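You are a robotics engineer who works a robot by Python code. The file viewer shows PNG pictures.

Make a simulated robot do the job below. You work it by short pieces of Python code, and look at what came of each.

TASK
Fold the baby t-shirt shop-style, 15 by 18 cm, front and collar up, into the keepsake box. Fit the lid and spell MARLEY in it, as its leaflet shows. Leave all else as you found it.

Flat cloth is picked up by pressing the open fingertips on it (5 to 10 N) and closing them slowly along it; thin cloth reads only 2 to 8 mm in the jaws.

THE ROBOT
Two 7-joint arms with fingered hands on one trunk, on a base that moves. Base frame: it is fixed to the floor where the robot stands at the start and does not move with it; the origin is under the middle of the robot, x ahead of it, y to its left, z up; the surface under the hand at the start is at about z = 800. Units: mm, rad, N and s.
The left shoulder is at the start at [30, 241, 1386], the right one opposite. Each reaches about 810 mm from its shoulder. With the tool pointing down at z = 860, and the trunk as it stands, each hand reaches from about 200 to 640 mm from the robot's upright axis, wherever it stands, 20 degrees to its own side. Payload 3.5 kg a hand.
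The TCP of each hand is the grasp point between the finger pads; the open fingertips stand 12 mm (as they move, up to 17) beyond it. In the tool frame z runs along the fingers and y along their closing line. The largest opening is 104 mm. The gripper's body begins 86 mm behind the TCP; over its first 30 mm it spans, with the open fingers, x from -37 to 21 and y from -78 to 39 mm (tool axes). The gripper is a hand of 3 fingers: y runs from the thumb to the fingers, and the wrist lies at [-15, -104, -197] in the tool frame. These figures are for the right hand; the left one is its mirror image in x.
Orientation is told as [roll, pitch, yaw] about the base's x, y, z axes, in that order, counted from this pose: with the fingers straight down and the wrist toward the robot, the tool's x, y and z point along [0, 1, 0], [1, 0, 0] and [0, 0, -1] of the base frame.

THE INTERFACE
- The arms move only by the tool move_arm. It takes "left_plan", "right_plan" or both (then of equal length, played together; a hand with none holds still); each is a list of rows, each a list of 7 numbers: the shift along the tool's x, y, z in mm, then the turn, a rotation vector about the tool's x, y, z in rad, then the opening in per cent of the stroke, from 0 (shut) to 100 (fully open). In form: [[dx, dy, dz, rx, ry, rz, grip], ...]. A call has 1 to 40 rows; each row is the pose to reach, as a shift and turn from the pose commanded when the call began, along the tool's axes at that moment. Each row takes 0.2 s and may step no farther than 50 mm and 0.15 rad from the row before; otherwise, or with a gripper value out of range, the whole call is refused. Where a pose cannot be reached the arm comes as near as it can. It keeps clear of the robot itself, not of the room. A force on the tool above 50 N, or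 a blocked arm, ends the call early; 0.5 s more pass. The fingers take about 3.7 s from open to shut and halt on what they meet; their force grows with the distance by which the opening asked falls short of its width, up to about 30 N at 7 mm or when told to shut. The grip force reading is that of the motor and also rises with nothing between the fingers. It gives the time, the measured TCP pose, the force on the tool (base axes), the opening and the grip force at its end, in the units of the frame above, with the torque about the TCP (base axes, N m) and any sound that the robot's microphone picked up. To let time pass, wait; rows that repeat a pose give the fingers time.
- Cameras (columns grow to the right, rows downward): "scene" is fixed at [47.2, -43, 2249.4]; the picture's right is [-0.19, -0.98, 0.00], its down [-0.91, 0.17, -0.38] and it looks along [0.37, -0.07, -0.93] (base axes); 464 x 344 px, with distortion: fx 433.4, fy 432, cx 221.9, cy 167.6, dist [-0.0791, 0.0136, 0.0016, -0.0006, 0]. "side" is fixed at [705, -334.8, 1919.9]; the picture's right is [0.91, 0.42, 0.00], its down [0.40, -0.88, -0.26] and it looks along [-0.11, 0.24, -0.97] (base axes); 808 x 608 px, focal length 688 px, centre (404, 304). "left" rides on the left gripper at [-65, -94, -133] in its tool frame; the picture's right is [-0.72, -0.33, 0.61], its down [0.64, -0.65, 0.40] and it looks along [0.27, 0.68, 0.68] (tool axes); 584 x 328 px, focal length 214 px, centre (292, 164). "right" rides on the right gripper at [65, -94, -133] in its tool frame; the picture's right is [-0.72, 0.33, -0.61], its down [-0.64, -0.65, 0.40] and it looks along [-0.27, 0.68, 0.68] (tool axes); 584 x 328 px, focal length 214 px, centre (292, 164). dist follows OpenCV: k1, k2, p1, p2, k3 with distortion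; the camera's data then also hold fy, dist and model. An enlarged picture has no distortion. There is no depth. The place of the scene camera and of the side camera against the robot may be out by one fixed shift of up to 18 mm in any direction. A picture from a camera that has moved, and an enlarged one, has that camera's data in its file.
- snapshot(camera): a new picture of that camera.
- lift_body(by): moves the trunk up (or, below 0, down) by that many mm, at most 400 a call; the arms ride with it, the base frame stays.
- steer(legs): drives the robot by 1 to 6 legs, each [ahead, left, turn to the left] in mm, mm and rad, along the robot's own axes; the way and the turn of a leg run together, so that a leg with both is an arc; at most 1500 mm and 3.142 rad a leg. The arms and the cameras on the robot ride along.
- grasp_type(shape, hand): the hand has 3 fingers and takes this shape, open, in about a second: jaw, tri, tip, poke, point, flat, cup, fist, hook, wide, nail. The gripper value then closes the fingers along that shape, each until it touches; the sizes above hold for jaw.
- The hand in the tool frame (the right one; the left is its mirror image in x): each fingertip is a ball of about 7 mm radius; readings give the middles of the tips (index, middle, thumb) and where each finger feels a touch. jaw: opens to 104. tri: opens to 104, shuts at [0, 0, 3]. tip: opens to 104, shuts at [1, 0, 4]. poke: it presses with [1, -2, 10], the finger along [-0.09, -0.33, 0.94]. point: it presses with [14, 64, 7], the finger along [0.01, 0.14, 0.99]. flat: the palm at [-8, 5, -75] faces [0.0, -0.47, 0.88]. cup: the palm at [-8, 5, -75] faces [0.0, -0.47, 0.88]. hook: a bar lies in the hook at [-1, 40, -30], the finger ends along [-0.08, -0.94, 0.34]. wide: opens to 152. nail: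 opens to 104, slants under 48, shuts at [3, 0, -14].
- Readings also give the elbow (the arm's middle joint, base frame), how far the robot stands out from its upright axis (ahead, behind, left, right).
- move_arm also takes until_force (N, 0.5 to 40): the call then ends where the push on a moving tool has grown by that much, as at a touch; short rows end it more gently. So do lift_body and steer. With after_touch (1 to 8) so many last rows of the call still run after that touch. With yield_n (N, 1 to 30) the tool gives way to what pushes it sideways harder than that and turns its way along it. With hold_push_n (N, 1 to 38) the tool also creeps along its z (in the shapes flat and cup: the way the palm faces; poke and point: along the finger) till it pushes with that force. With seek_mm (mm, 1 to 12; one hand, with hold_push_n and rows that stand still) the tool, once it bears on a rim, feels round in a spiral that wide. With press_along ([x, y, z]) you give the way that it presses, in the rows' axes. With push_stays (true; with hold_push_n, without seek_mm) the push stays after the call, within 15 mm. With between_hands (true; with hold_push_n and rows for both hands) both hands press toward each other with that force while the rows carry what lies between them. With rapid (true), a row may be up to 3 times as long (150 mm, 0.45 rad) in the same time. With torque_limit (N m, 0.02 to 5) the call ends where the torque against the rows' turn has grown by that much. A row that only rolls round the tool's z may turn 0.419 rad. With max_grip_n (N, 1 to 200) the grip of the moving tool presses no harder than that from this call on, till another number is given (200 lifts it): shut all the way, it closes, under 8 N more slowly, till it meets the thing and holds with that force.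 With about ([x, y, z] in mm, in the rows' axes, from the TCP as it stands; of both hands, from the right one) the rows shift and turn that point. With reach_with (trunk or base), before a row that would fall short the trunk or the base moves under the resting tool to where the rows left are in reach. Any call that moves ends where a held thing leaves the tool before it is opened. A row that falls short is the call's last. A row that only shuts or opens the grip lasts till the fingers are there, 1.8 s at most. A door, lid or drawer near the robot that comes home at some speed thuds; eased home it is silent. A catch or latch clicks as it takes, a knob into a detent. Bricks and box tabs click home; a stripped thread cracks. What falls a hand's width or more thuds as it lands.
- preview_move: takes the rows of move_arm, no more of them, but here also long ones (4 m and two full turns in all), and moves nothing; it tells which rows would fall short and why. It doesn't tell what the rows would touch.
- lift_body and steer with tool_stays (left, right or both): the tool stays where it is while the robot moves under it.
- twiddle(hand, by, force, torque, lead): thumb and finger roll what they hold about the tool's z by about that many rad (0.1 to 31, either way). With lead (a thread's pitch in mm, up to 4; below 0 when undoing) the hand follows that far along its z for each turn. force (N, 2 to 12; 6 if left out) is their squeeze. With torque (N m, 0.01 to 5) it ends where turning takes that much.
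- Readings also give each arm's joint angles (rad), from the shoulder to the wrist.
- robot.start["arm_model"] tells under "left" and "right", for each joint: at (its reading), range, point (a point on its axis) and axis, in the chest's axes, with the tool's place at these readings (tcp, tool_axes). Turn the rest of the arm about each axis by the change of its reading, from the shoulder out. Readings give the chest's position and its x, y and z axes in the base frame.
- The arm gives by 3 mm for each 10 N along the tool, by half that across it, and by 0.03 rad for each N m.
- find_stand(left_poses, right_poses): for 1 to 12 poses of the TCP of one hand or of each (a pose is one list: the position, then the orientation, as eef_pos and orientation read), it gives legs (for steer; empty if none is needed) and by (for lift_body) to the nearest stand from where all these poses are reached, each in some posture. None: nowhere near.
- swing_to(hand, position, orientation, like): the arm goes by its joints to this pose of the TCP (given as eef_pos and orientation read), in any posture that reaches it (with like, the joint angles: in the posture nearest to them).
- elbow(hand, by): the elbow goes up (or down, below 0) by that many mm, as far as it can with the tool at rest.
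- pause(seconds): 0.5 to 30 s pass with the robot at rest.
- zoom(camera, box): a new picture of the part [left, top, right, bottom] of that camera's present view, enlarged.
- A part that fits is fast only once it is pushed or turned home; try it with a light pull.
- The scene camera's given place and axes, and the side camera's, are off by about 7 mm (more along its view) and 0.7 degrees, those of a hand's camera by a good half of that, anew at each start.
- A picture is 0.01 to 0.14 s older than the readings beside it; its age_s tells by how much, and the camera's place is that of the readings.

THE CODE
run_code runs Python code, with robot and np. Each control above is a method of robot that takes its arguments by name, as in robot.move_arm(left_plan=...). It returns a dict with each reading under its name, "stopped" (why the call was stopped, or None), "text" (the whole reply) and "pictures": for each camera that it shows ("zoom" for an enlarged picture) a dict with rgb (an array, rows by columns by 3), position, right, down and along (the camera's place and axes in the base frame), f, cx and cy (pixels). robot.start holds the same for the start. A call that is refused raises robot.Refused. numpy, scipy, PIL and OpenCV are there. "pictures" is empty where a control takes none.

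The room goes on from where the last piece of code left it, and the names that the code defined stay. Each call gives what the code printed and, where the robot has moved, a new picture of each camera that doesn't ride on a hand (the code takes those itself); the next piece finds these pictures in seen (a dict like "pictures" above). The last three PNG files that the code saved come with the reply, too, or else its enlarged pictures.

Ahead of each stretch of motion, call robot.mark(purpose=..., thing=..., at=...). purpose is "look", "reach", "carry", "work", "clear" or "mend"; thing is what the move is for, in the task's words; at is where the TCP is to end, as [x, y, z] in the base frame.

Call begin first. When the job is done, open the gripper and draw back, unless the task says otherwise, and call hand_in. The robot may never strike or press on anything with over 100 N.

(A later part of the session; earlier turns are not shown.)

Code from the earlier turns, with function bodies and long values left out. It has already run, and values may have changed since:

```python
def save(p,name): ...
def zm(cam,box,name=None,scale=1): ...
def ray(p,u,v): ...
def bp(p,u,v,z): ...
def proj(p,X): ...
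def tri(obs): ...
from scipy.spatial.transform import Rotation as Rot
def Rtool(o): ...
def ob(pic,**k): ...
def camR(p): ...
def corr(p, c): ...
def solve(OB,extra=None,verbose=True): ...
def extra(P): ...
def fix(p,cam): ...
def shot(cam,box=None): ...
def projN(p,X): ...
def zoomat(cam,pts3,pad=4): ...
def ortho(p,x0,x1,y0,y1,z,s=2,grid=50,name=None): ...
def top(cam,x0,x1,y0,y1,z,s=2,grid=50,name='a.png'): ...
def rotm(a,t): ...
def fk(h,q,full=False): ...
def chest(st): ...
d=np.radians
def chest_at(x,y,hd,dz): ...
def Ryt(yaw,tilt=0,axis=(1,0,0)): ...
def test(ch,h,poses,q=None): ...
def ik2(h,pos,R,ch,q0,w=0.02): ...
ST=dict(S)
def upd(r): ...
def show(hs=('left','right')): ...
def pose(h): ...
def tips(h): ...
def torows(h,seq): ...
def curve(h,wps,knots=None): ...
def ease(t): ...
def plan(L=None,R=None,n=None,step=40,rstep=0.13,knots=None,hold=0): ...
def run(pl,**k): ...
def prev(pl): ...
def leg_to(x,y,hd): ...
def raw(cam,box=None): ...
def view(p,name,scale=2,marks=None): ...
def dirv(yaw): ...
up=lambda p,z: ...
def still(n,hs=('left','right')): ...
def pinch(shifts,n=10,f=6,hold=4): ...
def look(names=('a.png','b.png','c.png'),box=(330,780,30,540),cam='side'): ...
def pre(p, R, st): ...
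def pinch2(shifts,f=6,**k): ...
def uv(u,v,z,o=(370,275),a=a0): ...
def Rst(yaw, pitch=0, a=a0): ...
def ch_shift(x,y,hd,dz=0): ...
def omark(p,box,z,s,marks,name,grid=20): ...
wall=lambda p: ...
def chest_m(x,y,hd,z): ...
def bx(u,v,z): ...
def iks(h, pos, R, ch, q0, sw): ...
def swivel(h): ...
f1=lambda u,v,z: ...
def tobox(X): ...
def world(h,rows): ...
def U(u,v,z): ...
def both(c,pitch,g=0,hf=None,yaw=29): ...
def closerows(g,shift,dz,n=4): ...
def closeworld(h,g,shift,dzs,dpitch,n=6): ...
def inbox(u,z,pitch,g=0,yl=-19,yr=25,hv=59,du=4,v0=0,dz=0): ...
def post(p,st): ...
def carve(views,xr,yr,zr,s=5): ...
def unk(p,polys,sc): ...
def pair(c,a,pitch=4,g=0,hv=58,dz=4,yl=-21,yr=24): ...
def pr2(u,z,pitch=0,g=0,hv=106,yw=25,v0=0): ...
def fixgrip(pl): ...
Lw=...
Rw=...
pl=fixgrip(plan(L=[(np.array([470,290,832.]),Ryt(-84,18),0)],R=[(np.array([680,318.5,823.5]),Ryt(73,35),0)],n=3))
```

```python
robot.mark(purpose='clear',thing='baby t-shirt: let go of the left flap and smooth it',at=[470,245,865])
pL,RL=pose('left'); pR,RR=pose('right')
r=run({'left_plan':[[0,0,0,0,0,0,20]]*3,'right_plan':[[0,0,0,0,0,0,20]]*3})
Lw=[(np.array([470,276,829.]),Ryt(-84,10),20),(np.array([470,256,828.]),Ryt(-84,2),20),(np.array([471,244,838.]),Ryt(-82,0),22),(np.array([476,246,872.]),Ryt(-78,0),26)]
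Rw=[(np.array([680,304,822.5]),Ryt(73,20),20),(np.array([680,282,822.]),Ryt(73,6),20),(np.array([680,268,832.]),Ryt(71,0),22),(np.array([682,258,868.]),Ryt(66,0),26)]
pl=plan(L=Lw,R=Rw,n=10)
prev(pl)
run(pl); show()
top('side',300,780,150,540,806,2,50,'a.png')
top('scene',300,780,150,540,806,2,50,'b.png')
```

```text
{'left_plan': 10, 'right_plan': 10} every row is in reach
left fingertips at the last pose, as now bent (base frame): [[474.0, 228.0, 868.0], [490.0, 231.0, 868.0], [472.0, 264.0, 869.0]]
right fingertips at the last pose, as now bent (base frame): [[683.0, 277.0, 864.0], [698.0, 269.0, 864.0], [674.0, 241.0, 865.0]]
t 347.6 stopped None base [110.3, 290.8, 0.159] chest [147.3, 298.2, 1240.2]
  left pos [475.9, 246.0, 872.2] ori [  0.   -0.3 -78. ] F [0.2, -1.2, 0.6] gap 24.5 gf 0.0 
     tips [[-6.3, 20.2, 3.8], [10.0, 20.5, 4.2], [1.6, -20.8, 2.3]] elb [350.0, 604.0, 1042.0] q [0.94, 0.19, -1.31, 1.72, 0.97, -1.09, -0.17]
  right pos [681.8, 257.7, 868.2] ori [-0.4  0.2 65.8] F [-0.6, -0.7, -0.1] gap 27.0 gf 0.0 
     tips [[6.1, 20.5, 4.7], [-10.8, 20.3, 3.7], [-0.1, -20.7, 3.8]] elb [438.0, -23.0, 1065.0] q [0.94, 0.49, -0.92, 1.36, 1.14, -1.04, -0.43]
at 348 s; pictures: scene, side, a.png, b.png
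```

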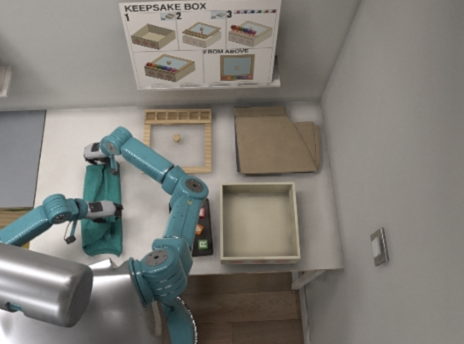

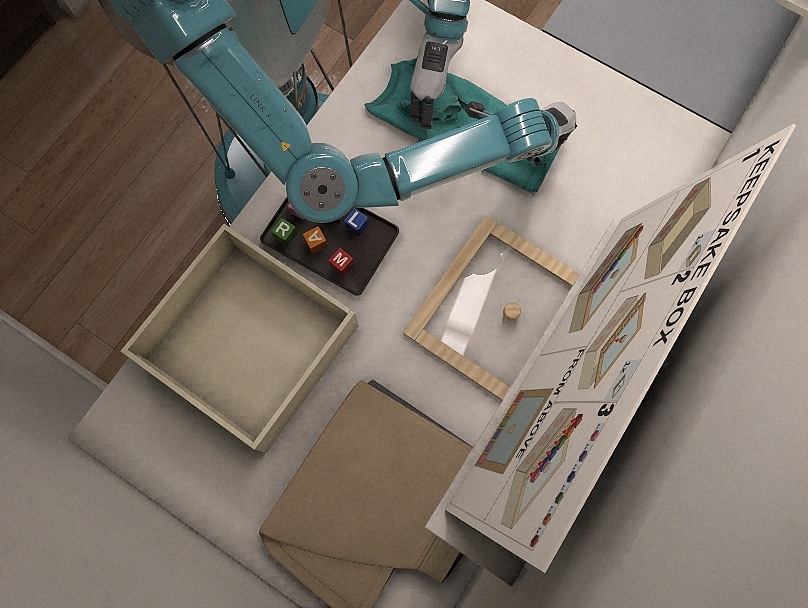

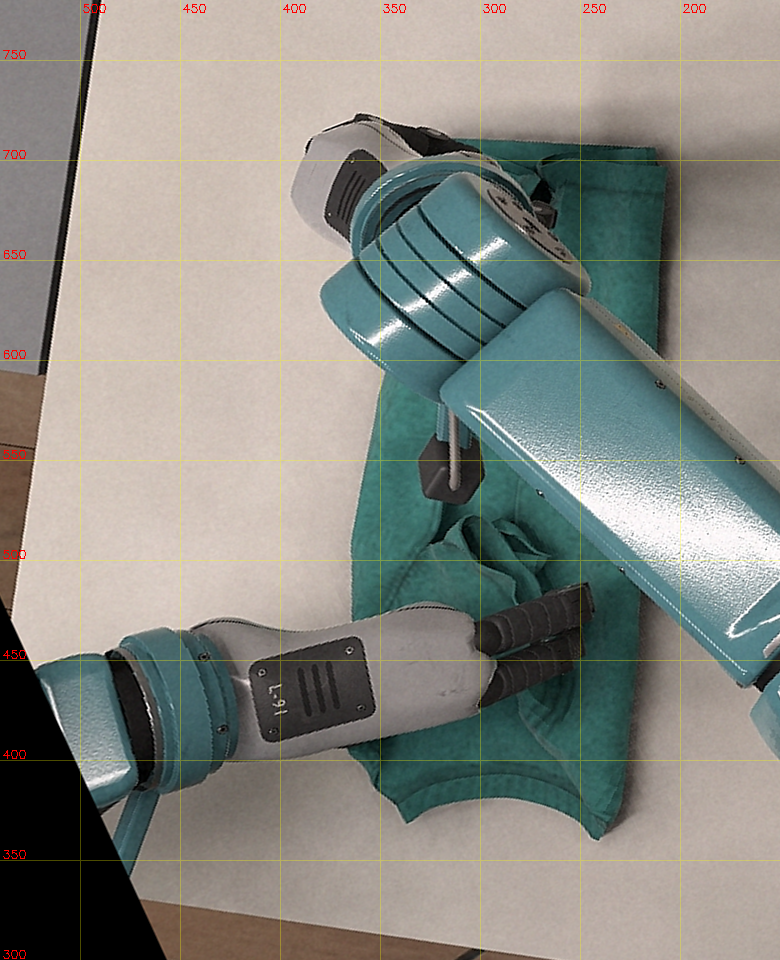

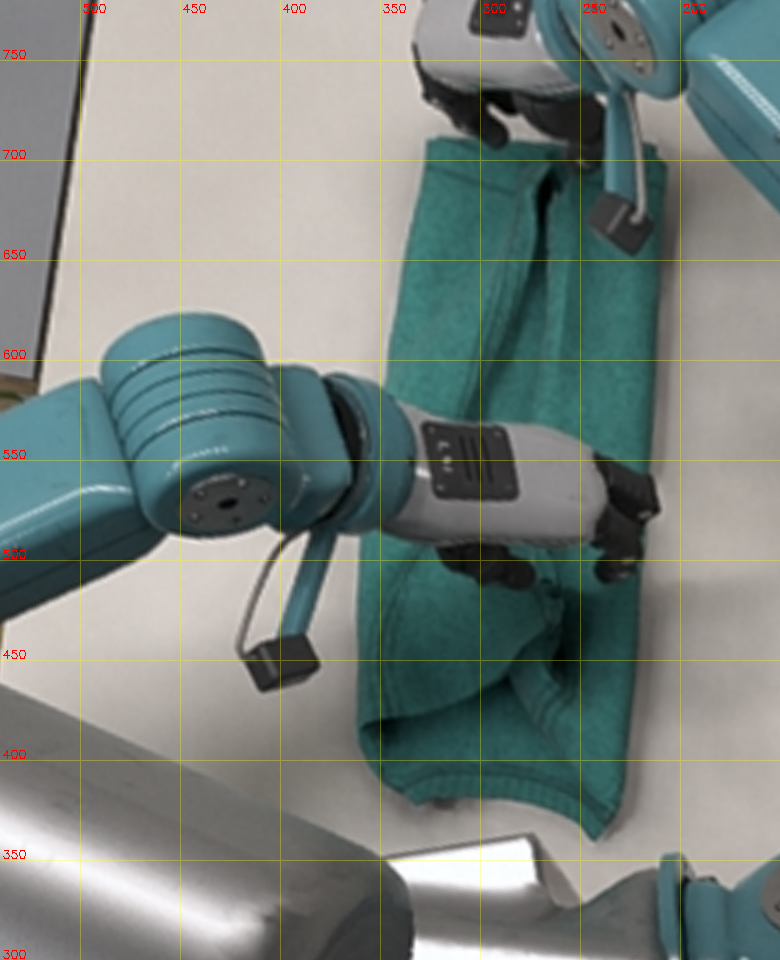

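```python
show()
pr=shot('right'); pl_=shot('left')
view(pr,'a.png',2); view(pl_,'b.png',2)
top('scene',330,760,170,420,806,3,25,'c.png')
```

```text
t 347.6 stopped None base [110.3, 290.8, 0.159] chest [147.3, 298.2, 1240.2]
  left pos [475.9, 246.0, 872.2] ori [  0.   -0.3 -78. ] F [0.2, -1.2, 0.6] gap 24.5 gf 0.0 
     tips [[-6.3, 20.2, 3.8], [10.0, 20.5, 4.2], [1.6, -20.8, 2.3]] elb [350.0, 604.0, 1042.0] q [0.94, 0.19, -1.31, 1.72, 0.97, -1.09, -0.17]
  right pos [681.8, 257.7, 868.2] ori [-0.4  0.2 65.8] F [-0.6, -0.7, -0.1] gap 27.0 gf 0.0 
     tips [[6.1, 20.5, 4.7], [-10.8, 20.3, 3.7], [-0.1, -20.7, 3.8]] elb [438.0, -23.0, 1065.0] q [0.94, 0.49, -0.92, 1.36, 1.14, -1.04, -0.43]
at 348 s; pictures: a.png, b.png, c.png
```

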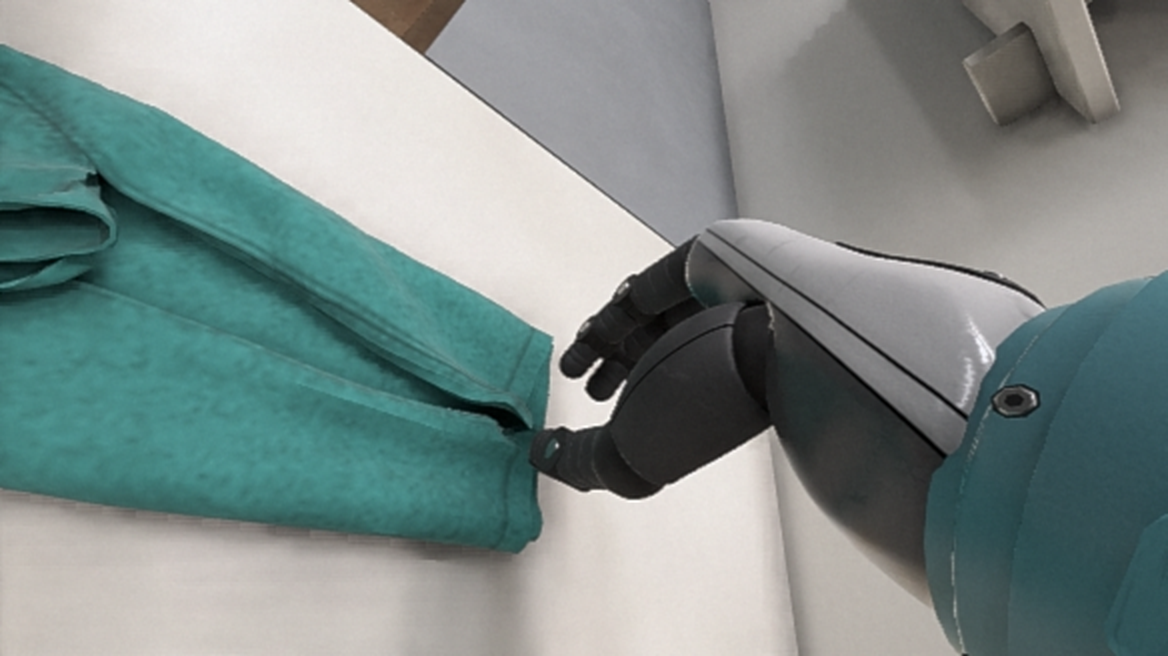

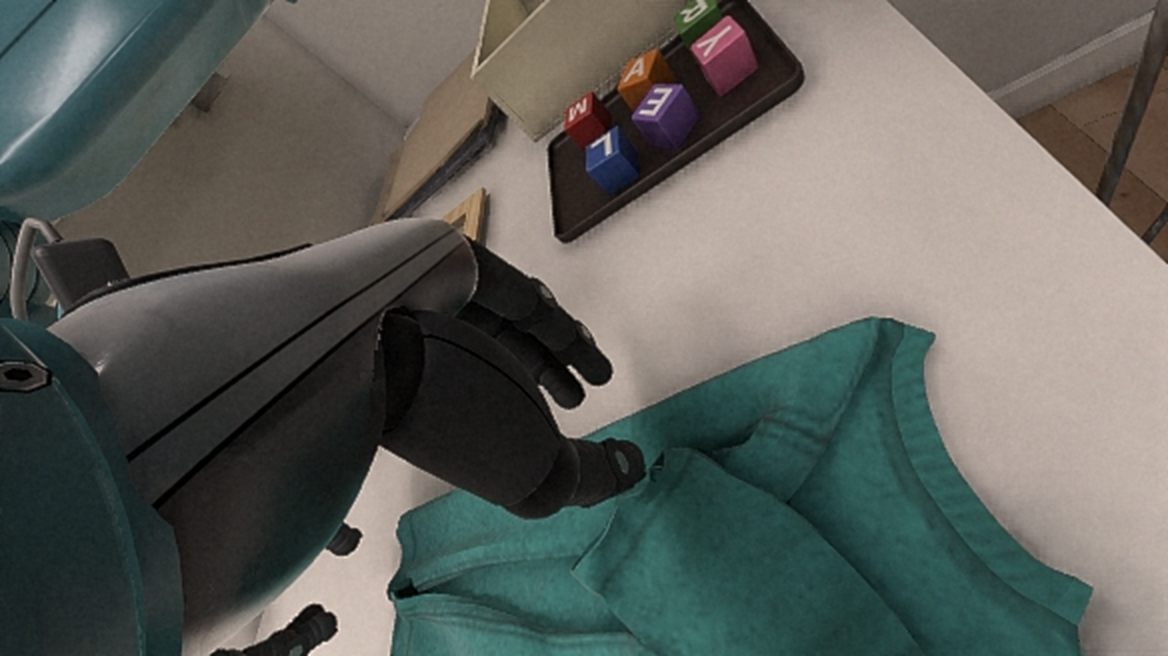

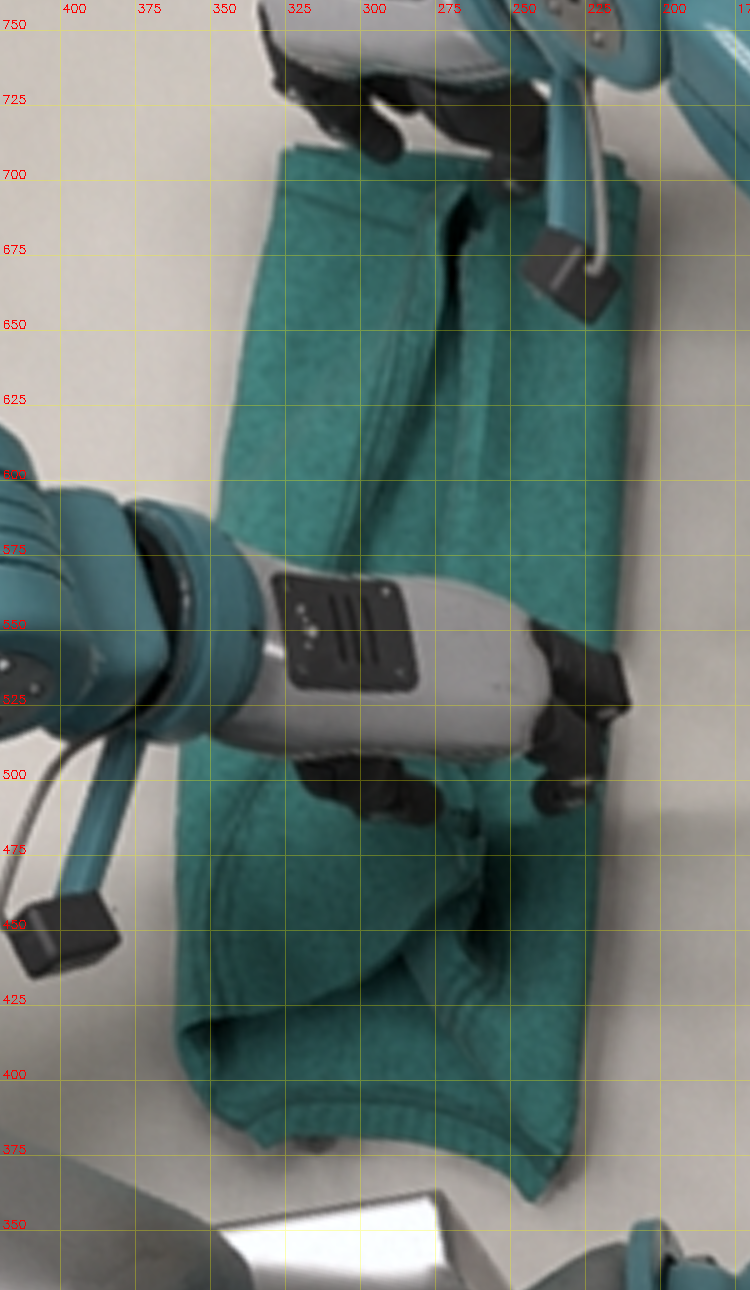

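```python
aS=-5.5; oS=np.array([708.,268.])
def Rh(h,yaw,roll,pitch,a):
    # yaw: fingers turned inward, roll: wrist leaning outward, pitch: + wrist forward
    s=1 if h=='right' else -1
    return Rot.from_rotvec(dirv(a+90)*d(pitch)).as_matrix()@Rot.from_rotvec(dirv(a)*d(s*roll)).as_matrix()@Rtool([0,0,d(a+s*yaw)])
def handsph(h,p,R,g=40):
    s=1 if h=='right' else -1
    t=7.5+0.52*g; b=46+0.2*g
    S=[(6,t,3,7),(-11,t,4,7),(0,-t,2,7),(6,b-10,-20,10),(-11,b-10,-20,10),(6,b-10,-45,10),(-11,b-10,-45,10),(5,b-18,-70,11),(-14,b-18,-70,11),
       (0,-b+12,-20,11),(3,-b+8,-50,17),(0,-45,-85,22),(-8,10,-95,28),(-8,-20,-115,30),(-8,-50,-130,30),(-12,-75,-160,40),(-15,-104,-197,50),(65,-94,-133,21),(45,-95,-160,12)]
    S=np.array(S,float); S[:,0]*=s
    return p+S[:,:3]@R.T,S[:,3]
def gap2(Lp,Rp):
    a,ra=handsph('left',*Lp); b,rb=handsph('right',*Rp)
    return (np.linalg.norm(a[:,None]-b[None],axis=2)-ra[:,None]-rb[None]).min()
def poses(h,rows):
    p,R=pose(h); return [(p+R@np.array(r[:3]),R@Rot.from_rotvec(r[3:6]).as_matrix(),r[6]) for r in rows]
def chk(pl):
    A=poses('left',pl['left_plan']); B=poses('right',pl['right_plan'])
    print('gap',[int(gap2(a,b)) for a,b in zip(A,B)])
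print(U(0,0,800),U(-13,36,830))
g=40
Lh=(U(-15,37,830),Rh('left',18,12,0,aS),g); Rh_=(U(-11,-37,830),Rh('right',18,12,0,aS),g)
print(gap2(Lh,Rh_))
Lw=[(np.array([570,325,885.]),Rh('left',48,6,0,aS),32),(U(-22,44,862),Rh('left',21,12,0,aS),g),Lh]
Rw=[(np.array([688,228,878.]),Rh('right',40,8,0,aS),32),(U(-11,-41,860),Rh('right',20,12,0,aS),g),Rh_]
pl=plan(L=Lw,R=Rw,n=12); chk(pl); prev(pl)
for h,w in(('left',Lh),('right',Rh_)):
    c,r=handsph(h,*w); print(h,c[:3].round())
```

```text
[708. 268. 800.] [698.5 305.1 830. ]
23.317205123574922
gap [58, 58, 63, 73, 78, 75, 60, 39, 32, 32, 28, 23]
{'left_plan': 12, 'right_plan': 12} every row is in reach
left fingertips at the last pose, as now bent (base frame): [[713.0, 292.0, 829.0], [720.0, 307.0, 826.0], [678.0, 314.0, 826.0]]
right fingertips at the last pose, as now bent (base frame): [[711.0, 243.0, 828.0], [715.0, 227.0, 825.0], [673.0, 229.0, 825.0]]
left [[720. 289. 830.]
 [727. 304. 826.]
 [671. 317. 826.]]
right [[720. 245. 830.]
 [724. 228. 826.]
 [666. 227. 826.]]
at 348 s; pictures: scene, side
```

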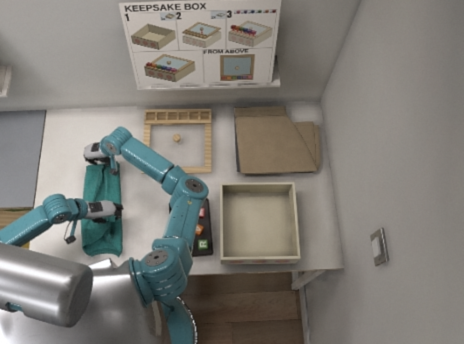

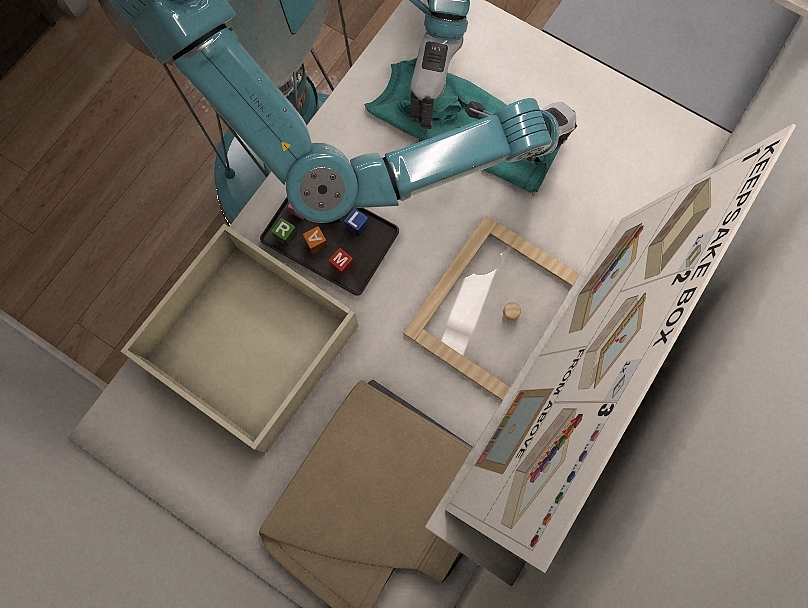

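```python
Lh=(U(-15,37,822),Rh('left',18,12,0,aS),g); Rh_=(U(-13,-37,822),Rh('right',18,12,0,aS),g)
Lw=[(np.array([570,325,885.]),Rh('left',48,6,0,aS),32),(U(-22,44,858),Rh('left',21,12,0,aS),g),Lh]
Rw=[(np.array([688,228,878.]),Rh('right',40,8,0,aS),32),(U(-13,-41,856),Rh('right',20,12,0,aS),g),Rh_]
pl=plan(L=Lw,R=Rw,n=12)
robot.mark(purpose='reach',thing='baby t-shirt: hem, for the half fold',at=[float(x) for x in U(-13,-37,814)])
run(pl); show()
pr=shot('right'); pl_=shot('left')
view(pr,'a.png',2); view(pl_,'b.png',2)
print(tips('left').round(),tips('right').round())
```

```text
t 350.5 stopped None base [110.3, 290.8, 0.159] chest [147.3, 298.2, 1240.2]
  left pos [697.1, 305.6, 822.2] ori [-11.4  -3.8 -23.4] F [0.3, -1.9, 0.5] gap 38.5 gf 0.0 
     tips [[-6.1, 27.1, 4.2], [10.7, 27.6, 4.0], [-0.2, -28.1, 1.9]] elb [377.0, 542.0, 1064.0] q [1.01, -0.03, -1.12, 0.84, 0.82, -0.7, 0.25]
  right pos [691.1, 232.8, 821.7] ori [11.6 -3.6 12.1] F [0.2, 0.7, 0.9] gap 40.8 gf 0.1 
     tips [[6.8, 27.7, 3.5], [-11.0, 28.4, 3.4], [-0.2, -27.6, 2.6]] elb [376.0, -27.0, 1005.0] q [0.61, 0.46, -0.72, 1.53, 0.4, -0.96, 0.7]
[[719. 289. 821.]
 [727. 303. 818.]
 [671. 316. 819.]] [[717. 246. 821.]
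 [721. 229. 818.]
 [664. 227. 817.]]
at 350 s; pictures: scene, side, a.png, b.png
```

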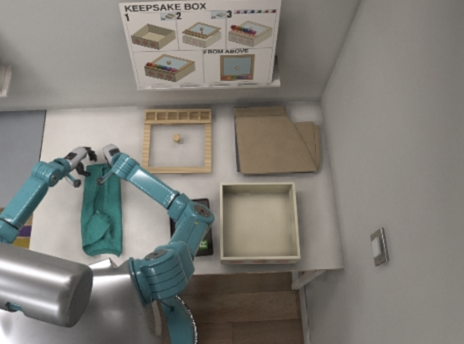

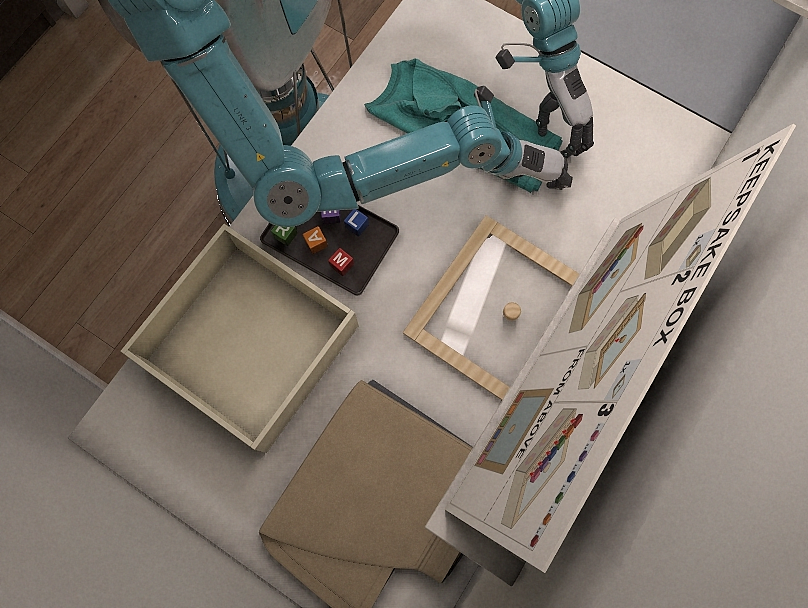

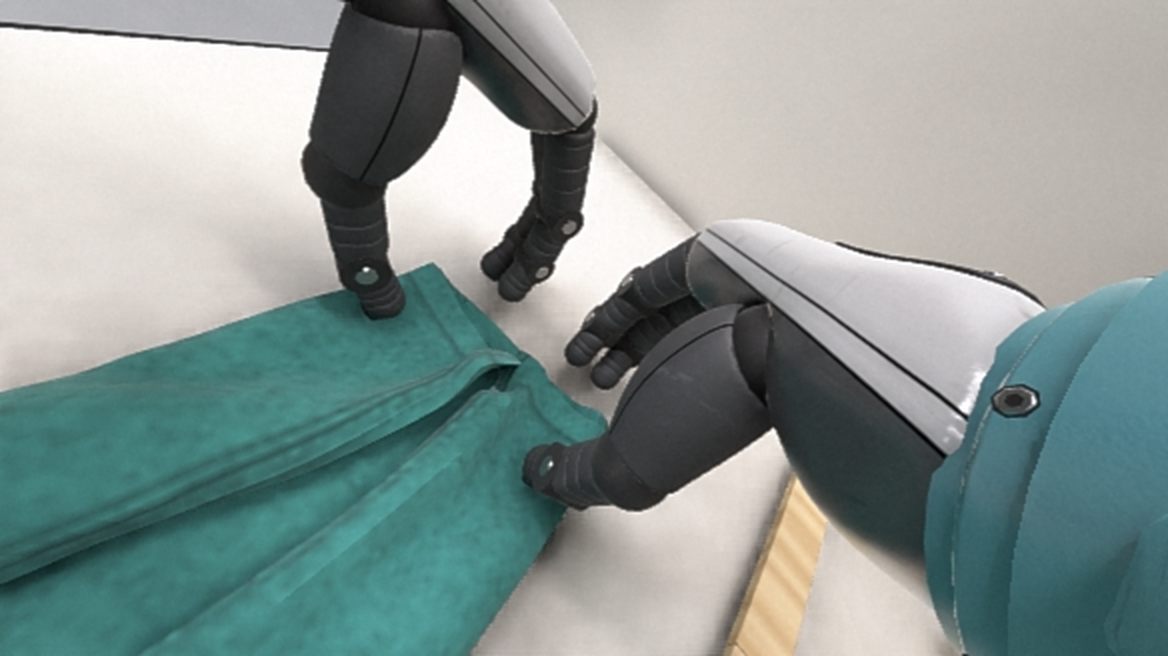

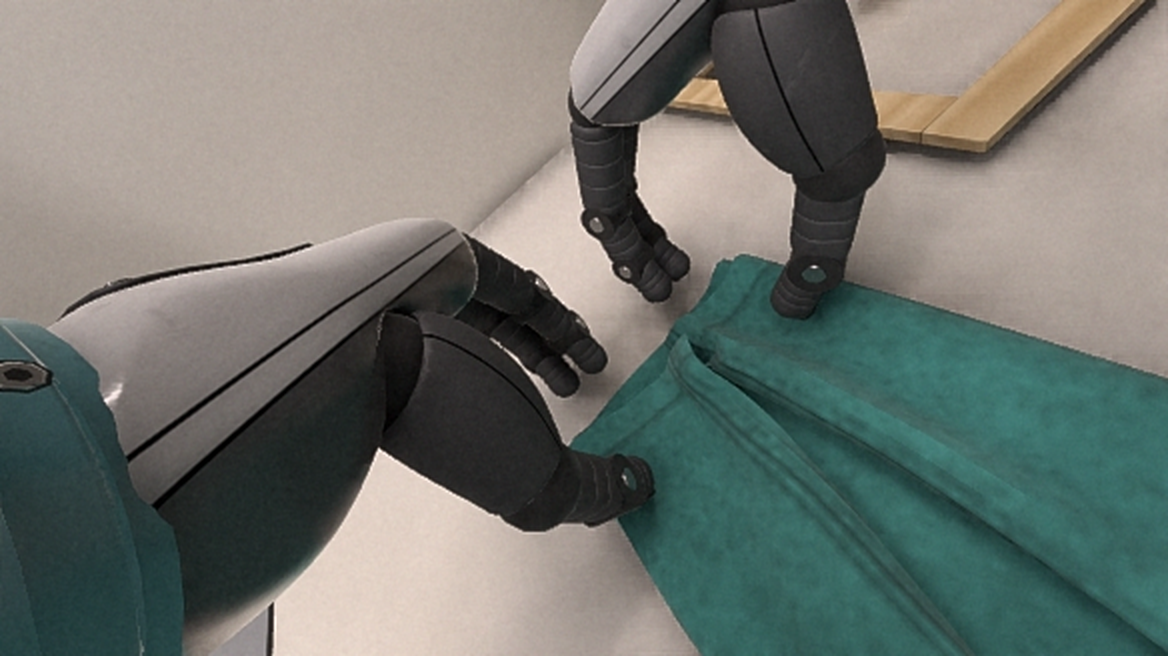

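```python
robot.mark(purpose='work',thing='baby t-shirt: pinch the hem',at=[float(x) for x in U(-28,-41,813)])
pl=plan(L=[(U(-15,37,814.5),Rh('left',18,12,3.5,aS),g)],R=[(U(-13,-37,814.5),Rh('right',18,12,3.5,aS),g)],n=2,hold=4)
run(pl,hold_push_n=7); show()
print(tips('left').round(),tips('right').round())
```

```text
t 352.0 stopped None base [110.4, 290.8, 0.159] chest [146.5, 298.2, 1240.3]
  left pos [697.2, 305.6, 814.5] ori [-12.3  -0.3 -22.8] F [0.8, -0.4, 6.2] gap 41.2 gf 0.1 
     tips [[-6.1, 27.1, 4.2], [10.7, 27.6, 4.0], [-0.2, -28.1, 1.9]] elb [383.0, 524.0, 1074.0] q [1.04, -0.1, -1.1, 0.7, 0.9, -0.72, 0.17]
  right pos [692.1, 232.7, 815.0] ori [12.7 -0.4 12.1] F [0.8, -0.3, 6.9] gap 40.0 gf 0.0 
     tips [[6.8, 27.7, 3.5], [-11.0, 28.4, 3.4], [-0.3, -30.0, 3.4]] elb [384.0, -22.0, 1009.0] q [0.64, 0.44, -0.72, 1.47, 0.48, -0.97, 0.66]
[[720. 289. 812.]
 [726. 304. 808.]
 [671. 316. 813.]] [[718. 246. 813.]
 [722. 229. 809.]
 [663. 227. 811.]]
at 352 s; pictures: scene, side
```

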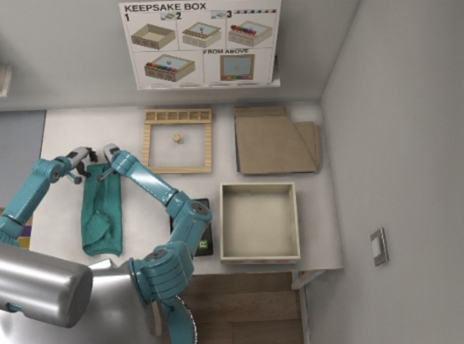

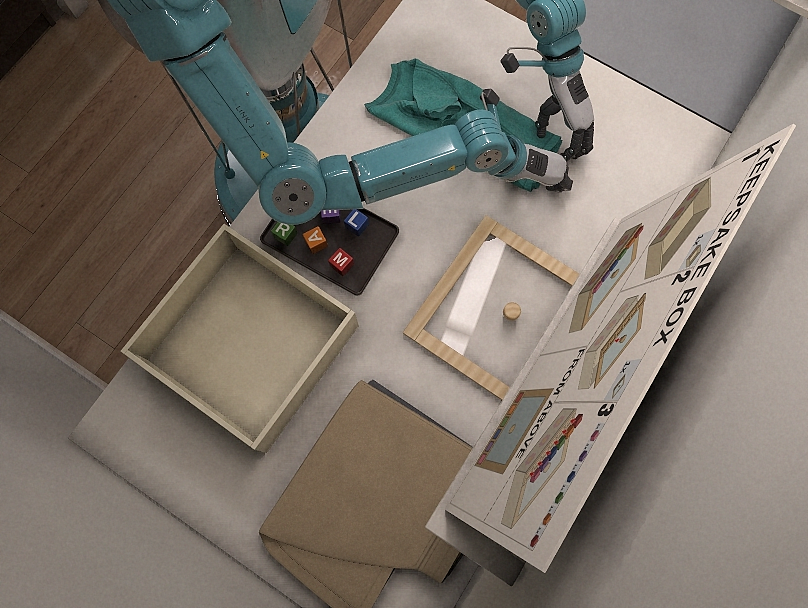

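```python
pinch2({'left':-17,'right':-17},7); show()
print(tips('left').round(),tips('right').round())
pr=shot('right'); pl_=shot('left')
view(pr,'a.png',2); view(pl_,'b.png',2)
top('scene',330,760,170,420,806,3,25,'c.png')
```

```text
t 355.4 stopped None base [110.3, 290.8, 0.159] chest [146.2, 298.3, 1240.3]
  left pos [681.4, 310.2, 812.5] ori [-12.3  -0.7 -22.9] F [0.5, -1.7, 8.9] gap 6.0 gf 30.0 
     tips [[-6.4, 9.4, 3.9], [11.4, 10.1, 2.2], [-1.1, -3.8, 1.7]] elb [373.0, 547.0, 1059.0] q [0.99, -0.02, -1.12, 0.87, 0.82, -0.75, 0.27]
  right pos [675.4, 230.5, 812.0] ori [12.5 -0.6 12.1] F [1.0, 1.5, 7.9] gap 6.5 gf 30.0 
     tips [[8.0, 9.3, 2.9], [-9.4, 8.1, 2.2], [0.5, -1.9, 0.3]] elb [372.0, -30.0, 1003.0] q [0.59, 0.47, -0.72, 1.54, 0.44, -0.98, 0.69]
[[687. 300. 810.]
 [695. 316. 808.]
 [677. 310. 811.]] [[683. 241. 811.]
 [685. 224. 808.]
 [673. 231. 812.]]
at 356 s; pictures: scene, side, a.png, b.png, c.png
```

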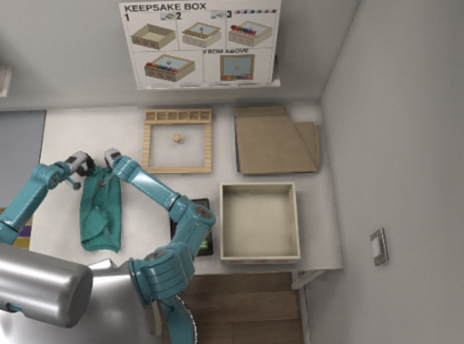

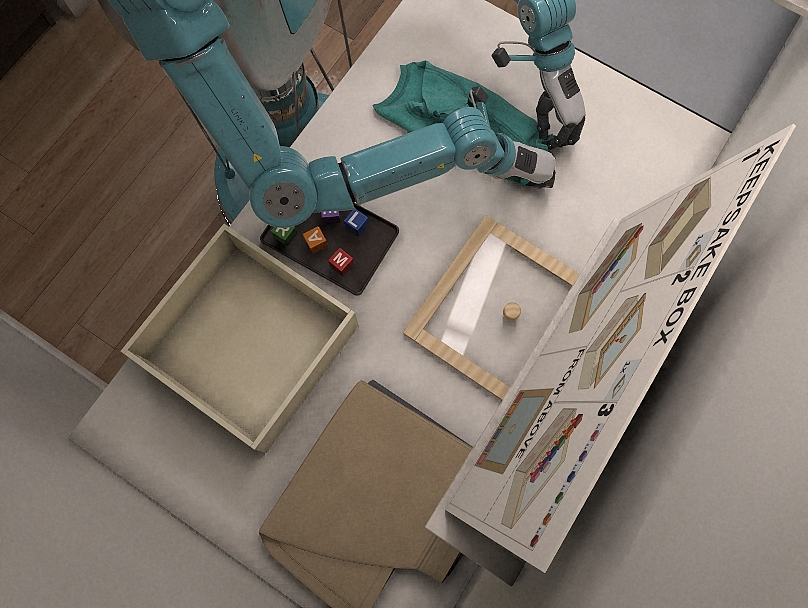

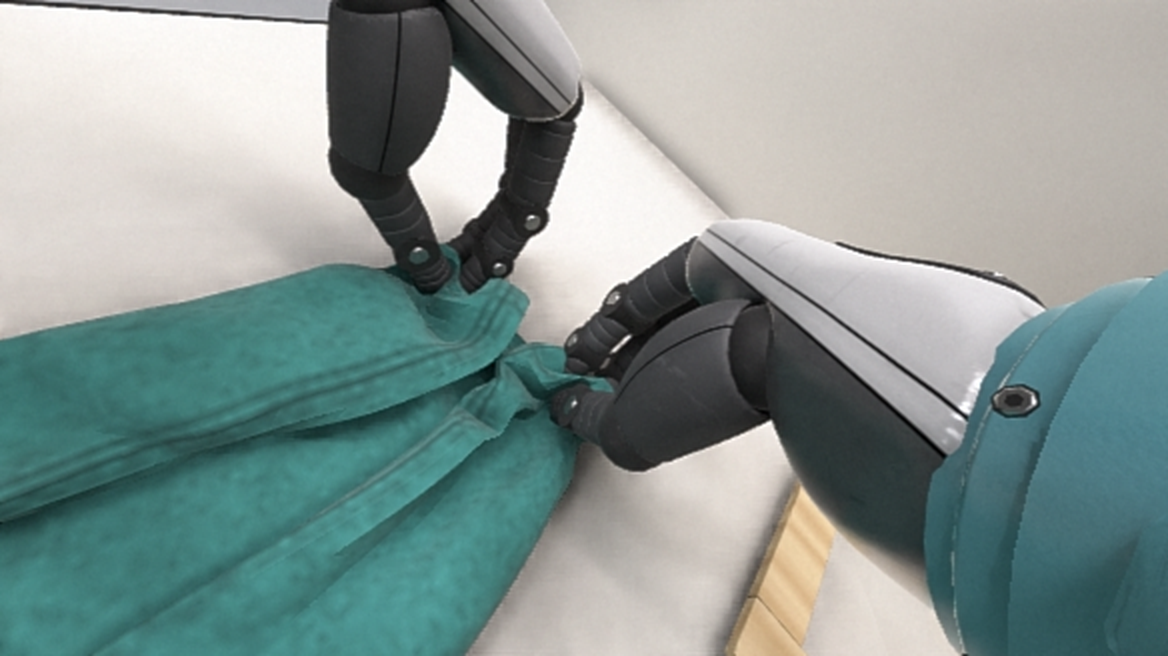

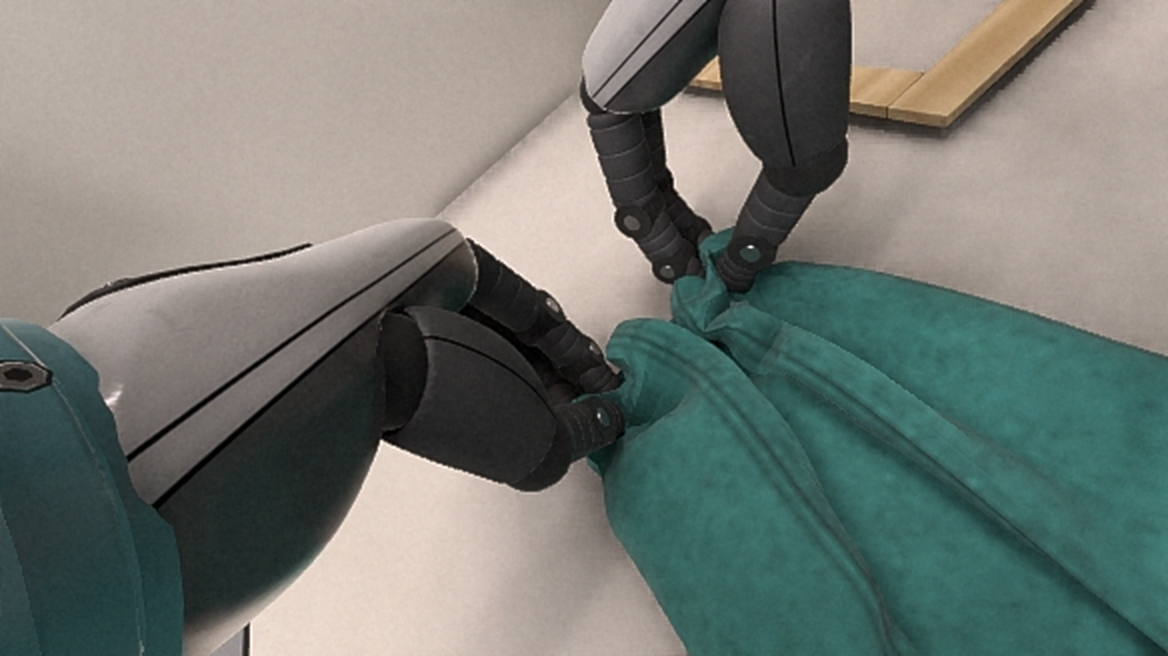

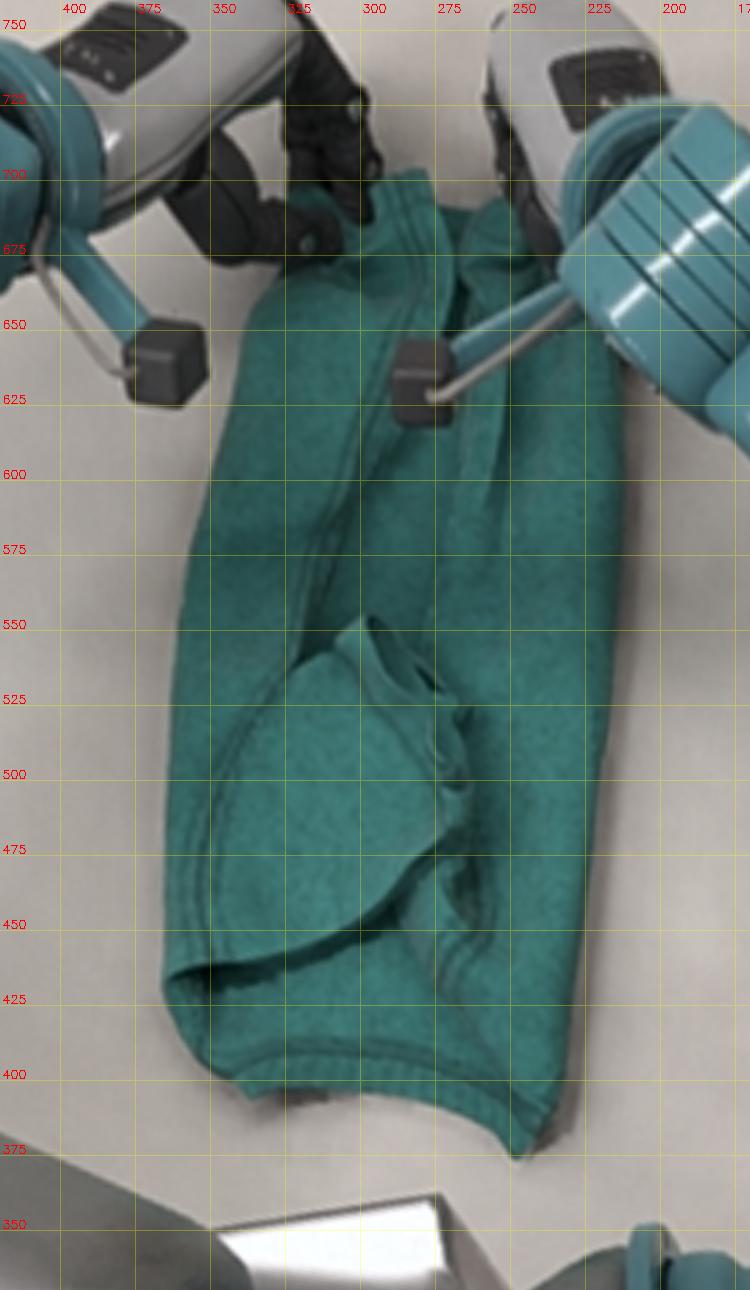

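```python
aS=-6.0; oS=np.array([678.4,270.3])
print(U(-230,0,800))
def pr2(u,z,pitch,hv=42,g=0,yaw=18,roll=12,v0=0,du=0):
    return (U(u+du,v0+hv,z),Rh('left',yaw,roll,pitch,aS),g),(U(u-du,v0-hv,z),Rh('right',yaw,roll,pitch,aS),g)
W=[pr2(-12,848,0,41,du=-1),pr2(-52,892,-7,42,v0=1),pr2(-112,912,-15,43,v0=2),pr2(-170,892,-24,44,v0=3),pr2(-207,860,-31,44,v0=3),pr2(-222,842,-34,44,v0=3)]
pl=fixgrip(plan(L=[w[0] for w in W],R=[w[1] for w in W],n=16)); chk(pl); prev(pl)
print(W[-1][0][0].round(),W[-1][1][0].round())
print({k:v for k,v in ST.items() if 'stand' in k or 'out' in k})
```

```text
[449.7 294.3 800. ]
gap [29, 30, 31, 32, 32, 33, 34, 34, 35, 36, 37, 37, 37, 37, 37, 37]
{'left_plan': 16, 'right_plan': 16} every row is in reach
left fingertips at the last pose, as now bent (base frame): [[467.0, 332.0, 841.0], [474.0, 349.0, 842.0], [459.0, 342.0, 836.0]]
right fingertips at the last pose, as now bent (base frame): [[459.0, 262.0, 842.0], [463.0, 243.0, 842.0], [451.0, 252.0, 838.0]]
[463. 340. 842.] [453. 253. 842.]
{'stands out': [620.0, 240.0, 300.0, 440.0], "left joints allow a turn about the tool's z of": [0.175, -1.047], "right joints allow a turn about the tool's z of": [1.92, -1.571], 'left hand out of reach, approached as far as the arm can': 'row 6 (row 6: the arm is stretched; short by 5.0 mm and 0.0 rad)'}
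at 356 s; pictures: scene, side
```

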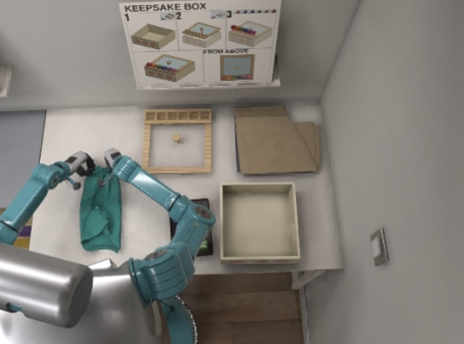

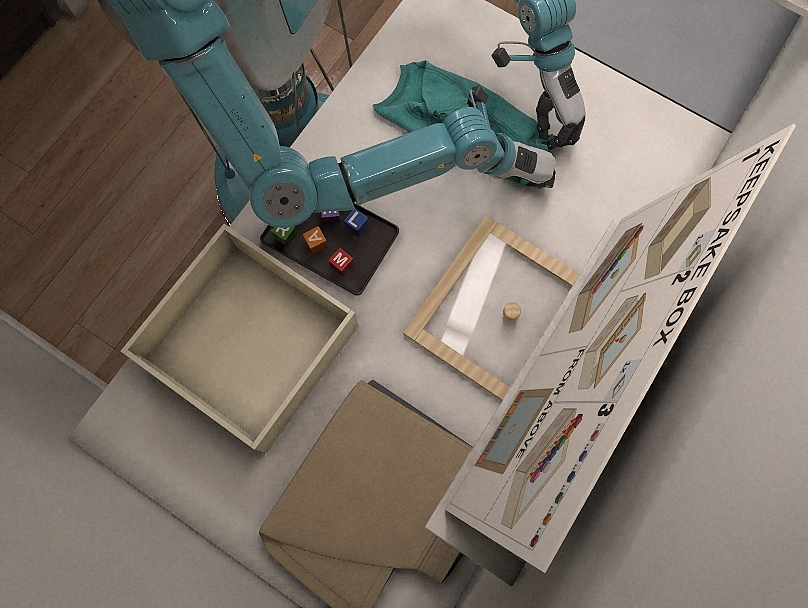

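```python
robot.mark(purpose='work',thing='baby t-shirt: fold the hem half over toward the collar',at=[453,253,842])
W=[pr2(-10,846,0,41,du=-1),pr2(-52,896,-10,42,v0=1)]
pl=fixgrip(plan(L=[w[0] for w in W],R=[w[1] for w in W],n=6))
run(pl); show()
pr=shot('right'); view(pr,'a.png',2)
```

```text
t 357.8 stopped None base [110.4, 290.8, 0.159] chest [147.4, 298.1, 1240.2]
  left pos [630.4, 319.6, 892.5] ori [ -8.4 -12.5 -23.8] F [1.6, -2.1, -0.3] gap 1.5 gf 12.9 
     tips [[-7.0, 9.4, 4.5], [10.8, 8.4, 2.8], [-1.4, -4.7, 2.6]] elb [331.0, 625.0, 1029.0] q [0.85, 0.26, -1.09, 1.61, 0.45, -0.93, 0.61]
  right pos [622.7, 234.3, 892.7] ori [  8.4 -13.1  12.1] F [0.8, 1.2, -0.3] gap 4.8 gf 13.7 
     tips [[5.2, 10.3, 4.1], [-11.4, 8.2, 3.0], [-0.4, -2.8, 1.0]] elb [332.0, -61.0, 993.0] q [0.43, 0.56, -0.69, 2.05, 0.13, -1.17, 0.87]
at 358 s; pictures: scene, side, a.png
```

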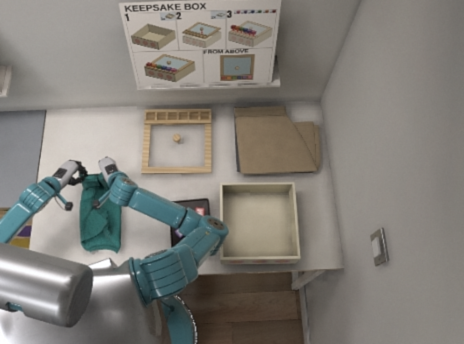

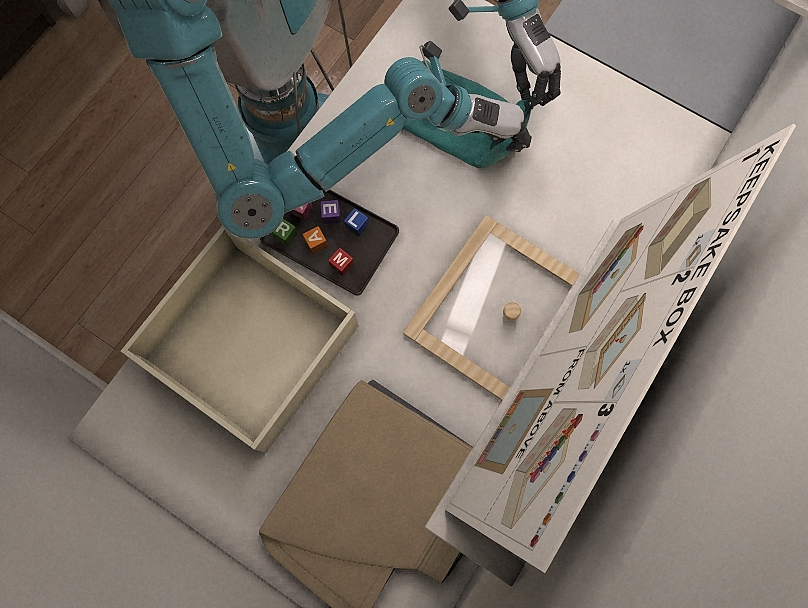

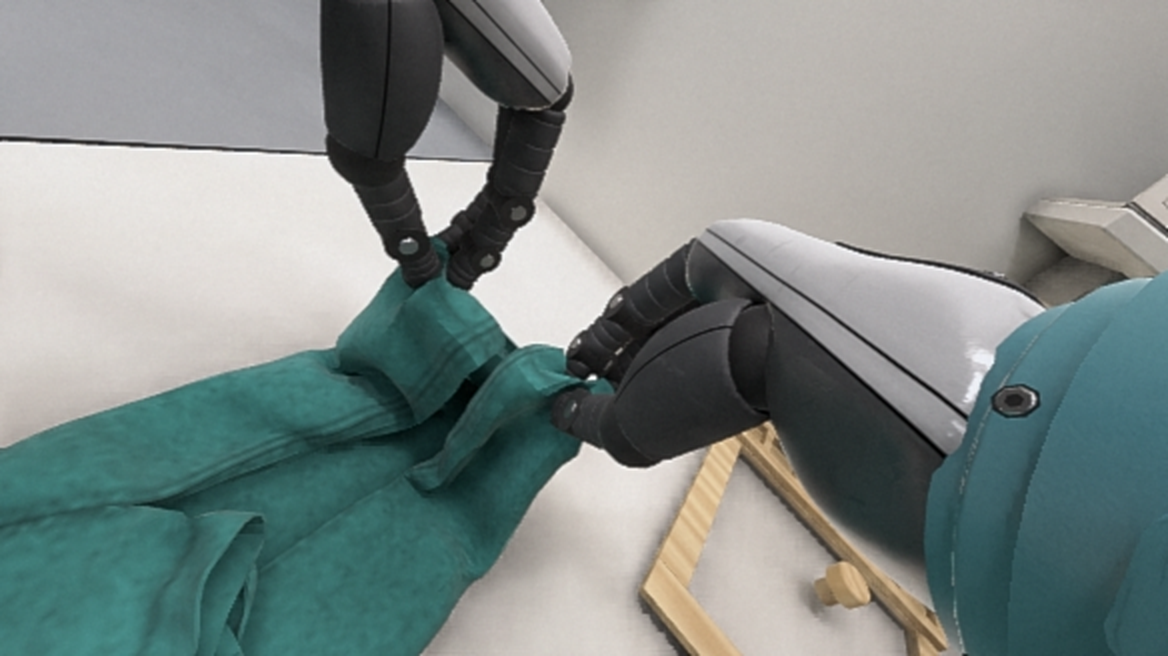

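```python
b=ST['robot x, y, heading']; e=dirv(aS)[:2]*-115
r=upd(robot.steer(legs=[leg_to(b[0]+e[0],b[1]+e[1],b[2])])); show()
W=[pr2(-196,874,-24,44,v0=3),pr2(-216,846,-33,44,v0=3)]
pl=fixgrip(plan(L=[w[0] for w in W],R=[w[1] for w in W],n=6)); chk(pl); prev(pl)
print(wall(np.array(ST['right_elbow'])))
```

```text
t 359.5 stopped None base [-1.5, 301.6, 0.158] chest [32.5, 310.8, 1240.3]
  left pos [516.0, 332.4, 892.8] ori [ -8.4 -12.8 -23.9] F [1.5, -1.5, -0.7] gap 1.0 gf 13.2 
     tips [[-7.2, 7.9, 5.1], [10.8, 8.4, 2.8], [-1.4, -4.7, 2.6]] elb [216.0, 638.0, 1029.0] q [0.85, 0.26, -1.09, 1.61, 0.45, -0.92, 0.61]
  right pos [507.6, 247.3, 893.4] ori [  8.4 -13.1  12.2] F [0.5, 0.8, -0.3] gap 4.8 gf 13.9 
     tips [[5.2, 10.3, 4.1], [-11.2, 8.0, 3.1], [-0.4, -2.8, 1.0]] elb [218.0, -49.0, 993.0] q [0.43, 0.56, -0.69, 2.05, 0.13, -1.17, 0.87]
gap [35, 36, 36, 37, 37, 37]
{'left_plan': 6, 'right_plan': 6} every row is in reach
left fingertips at the last pose, as now bent (base frame): [[474.0, 329.0, 846.0], [481.0, 346.0, 848.0], [466.0, 340.0, 841.0]]
right fingertips at the last pose, as now bent (base frame): [[468.0, 261.0, 848.0], [471.0, 244.0, 848.0], [458.0, 252.0, 843.0]]
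436.66091396305853
at 359 s; pictures: scene, side
```

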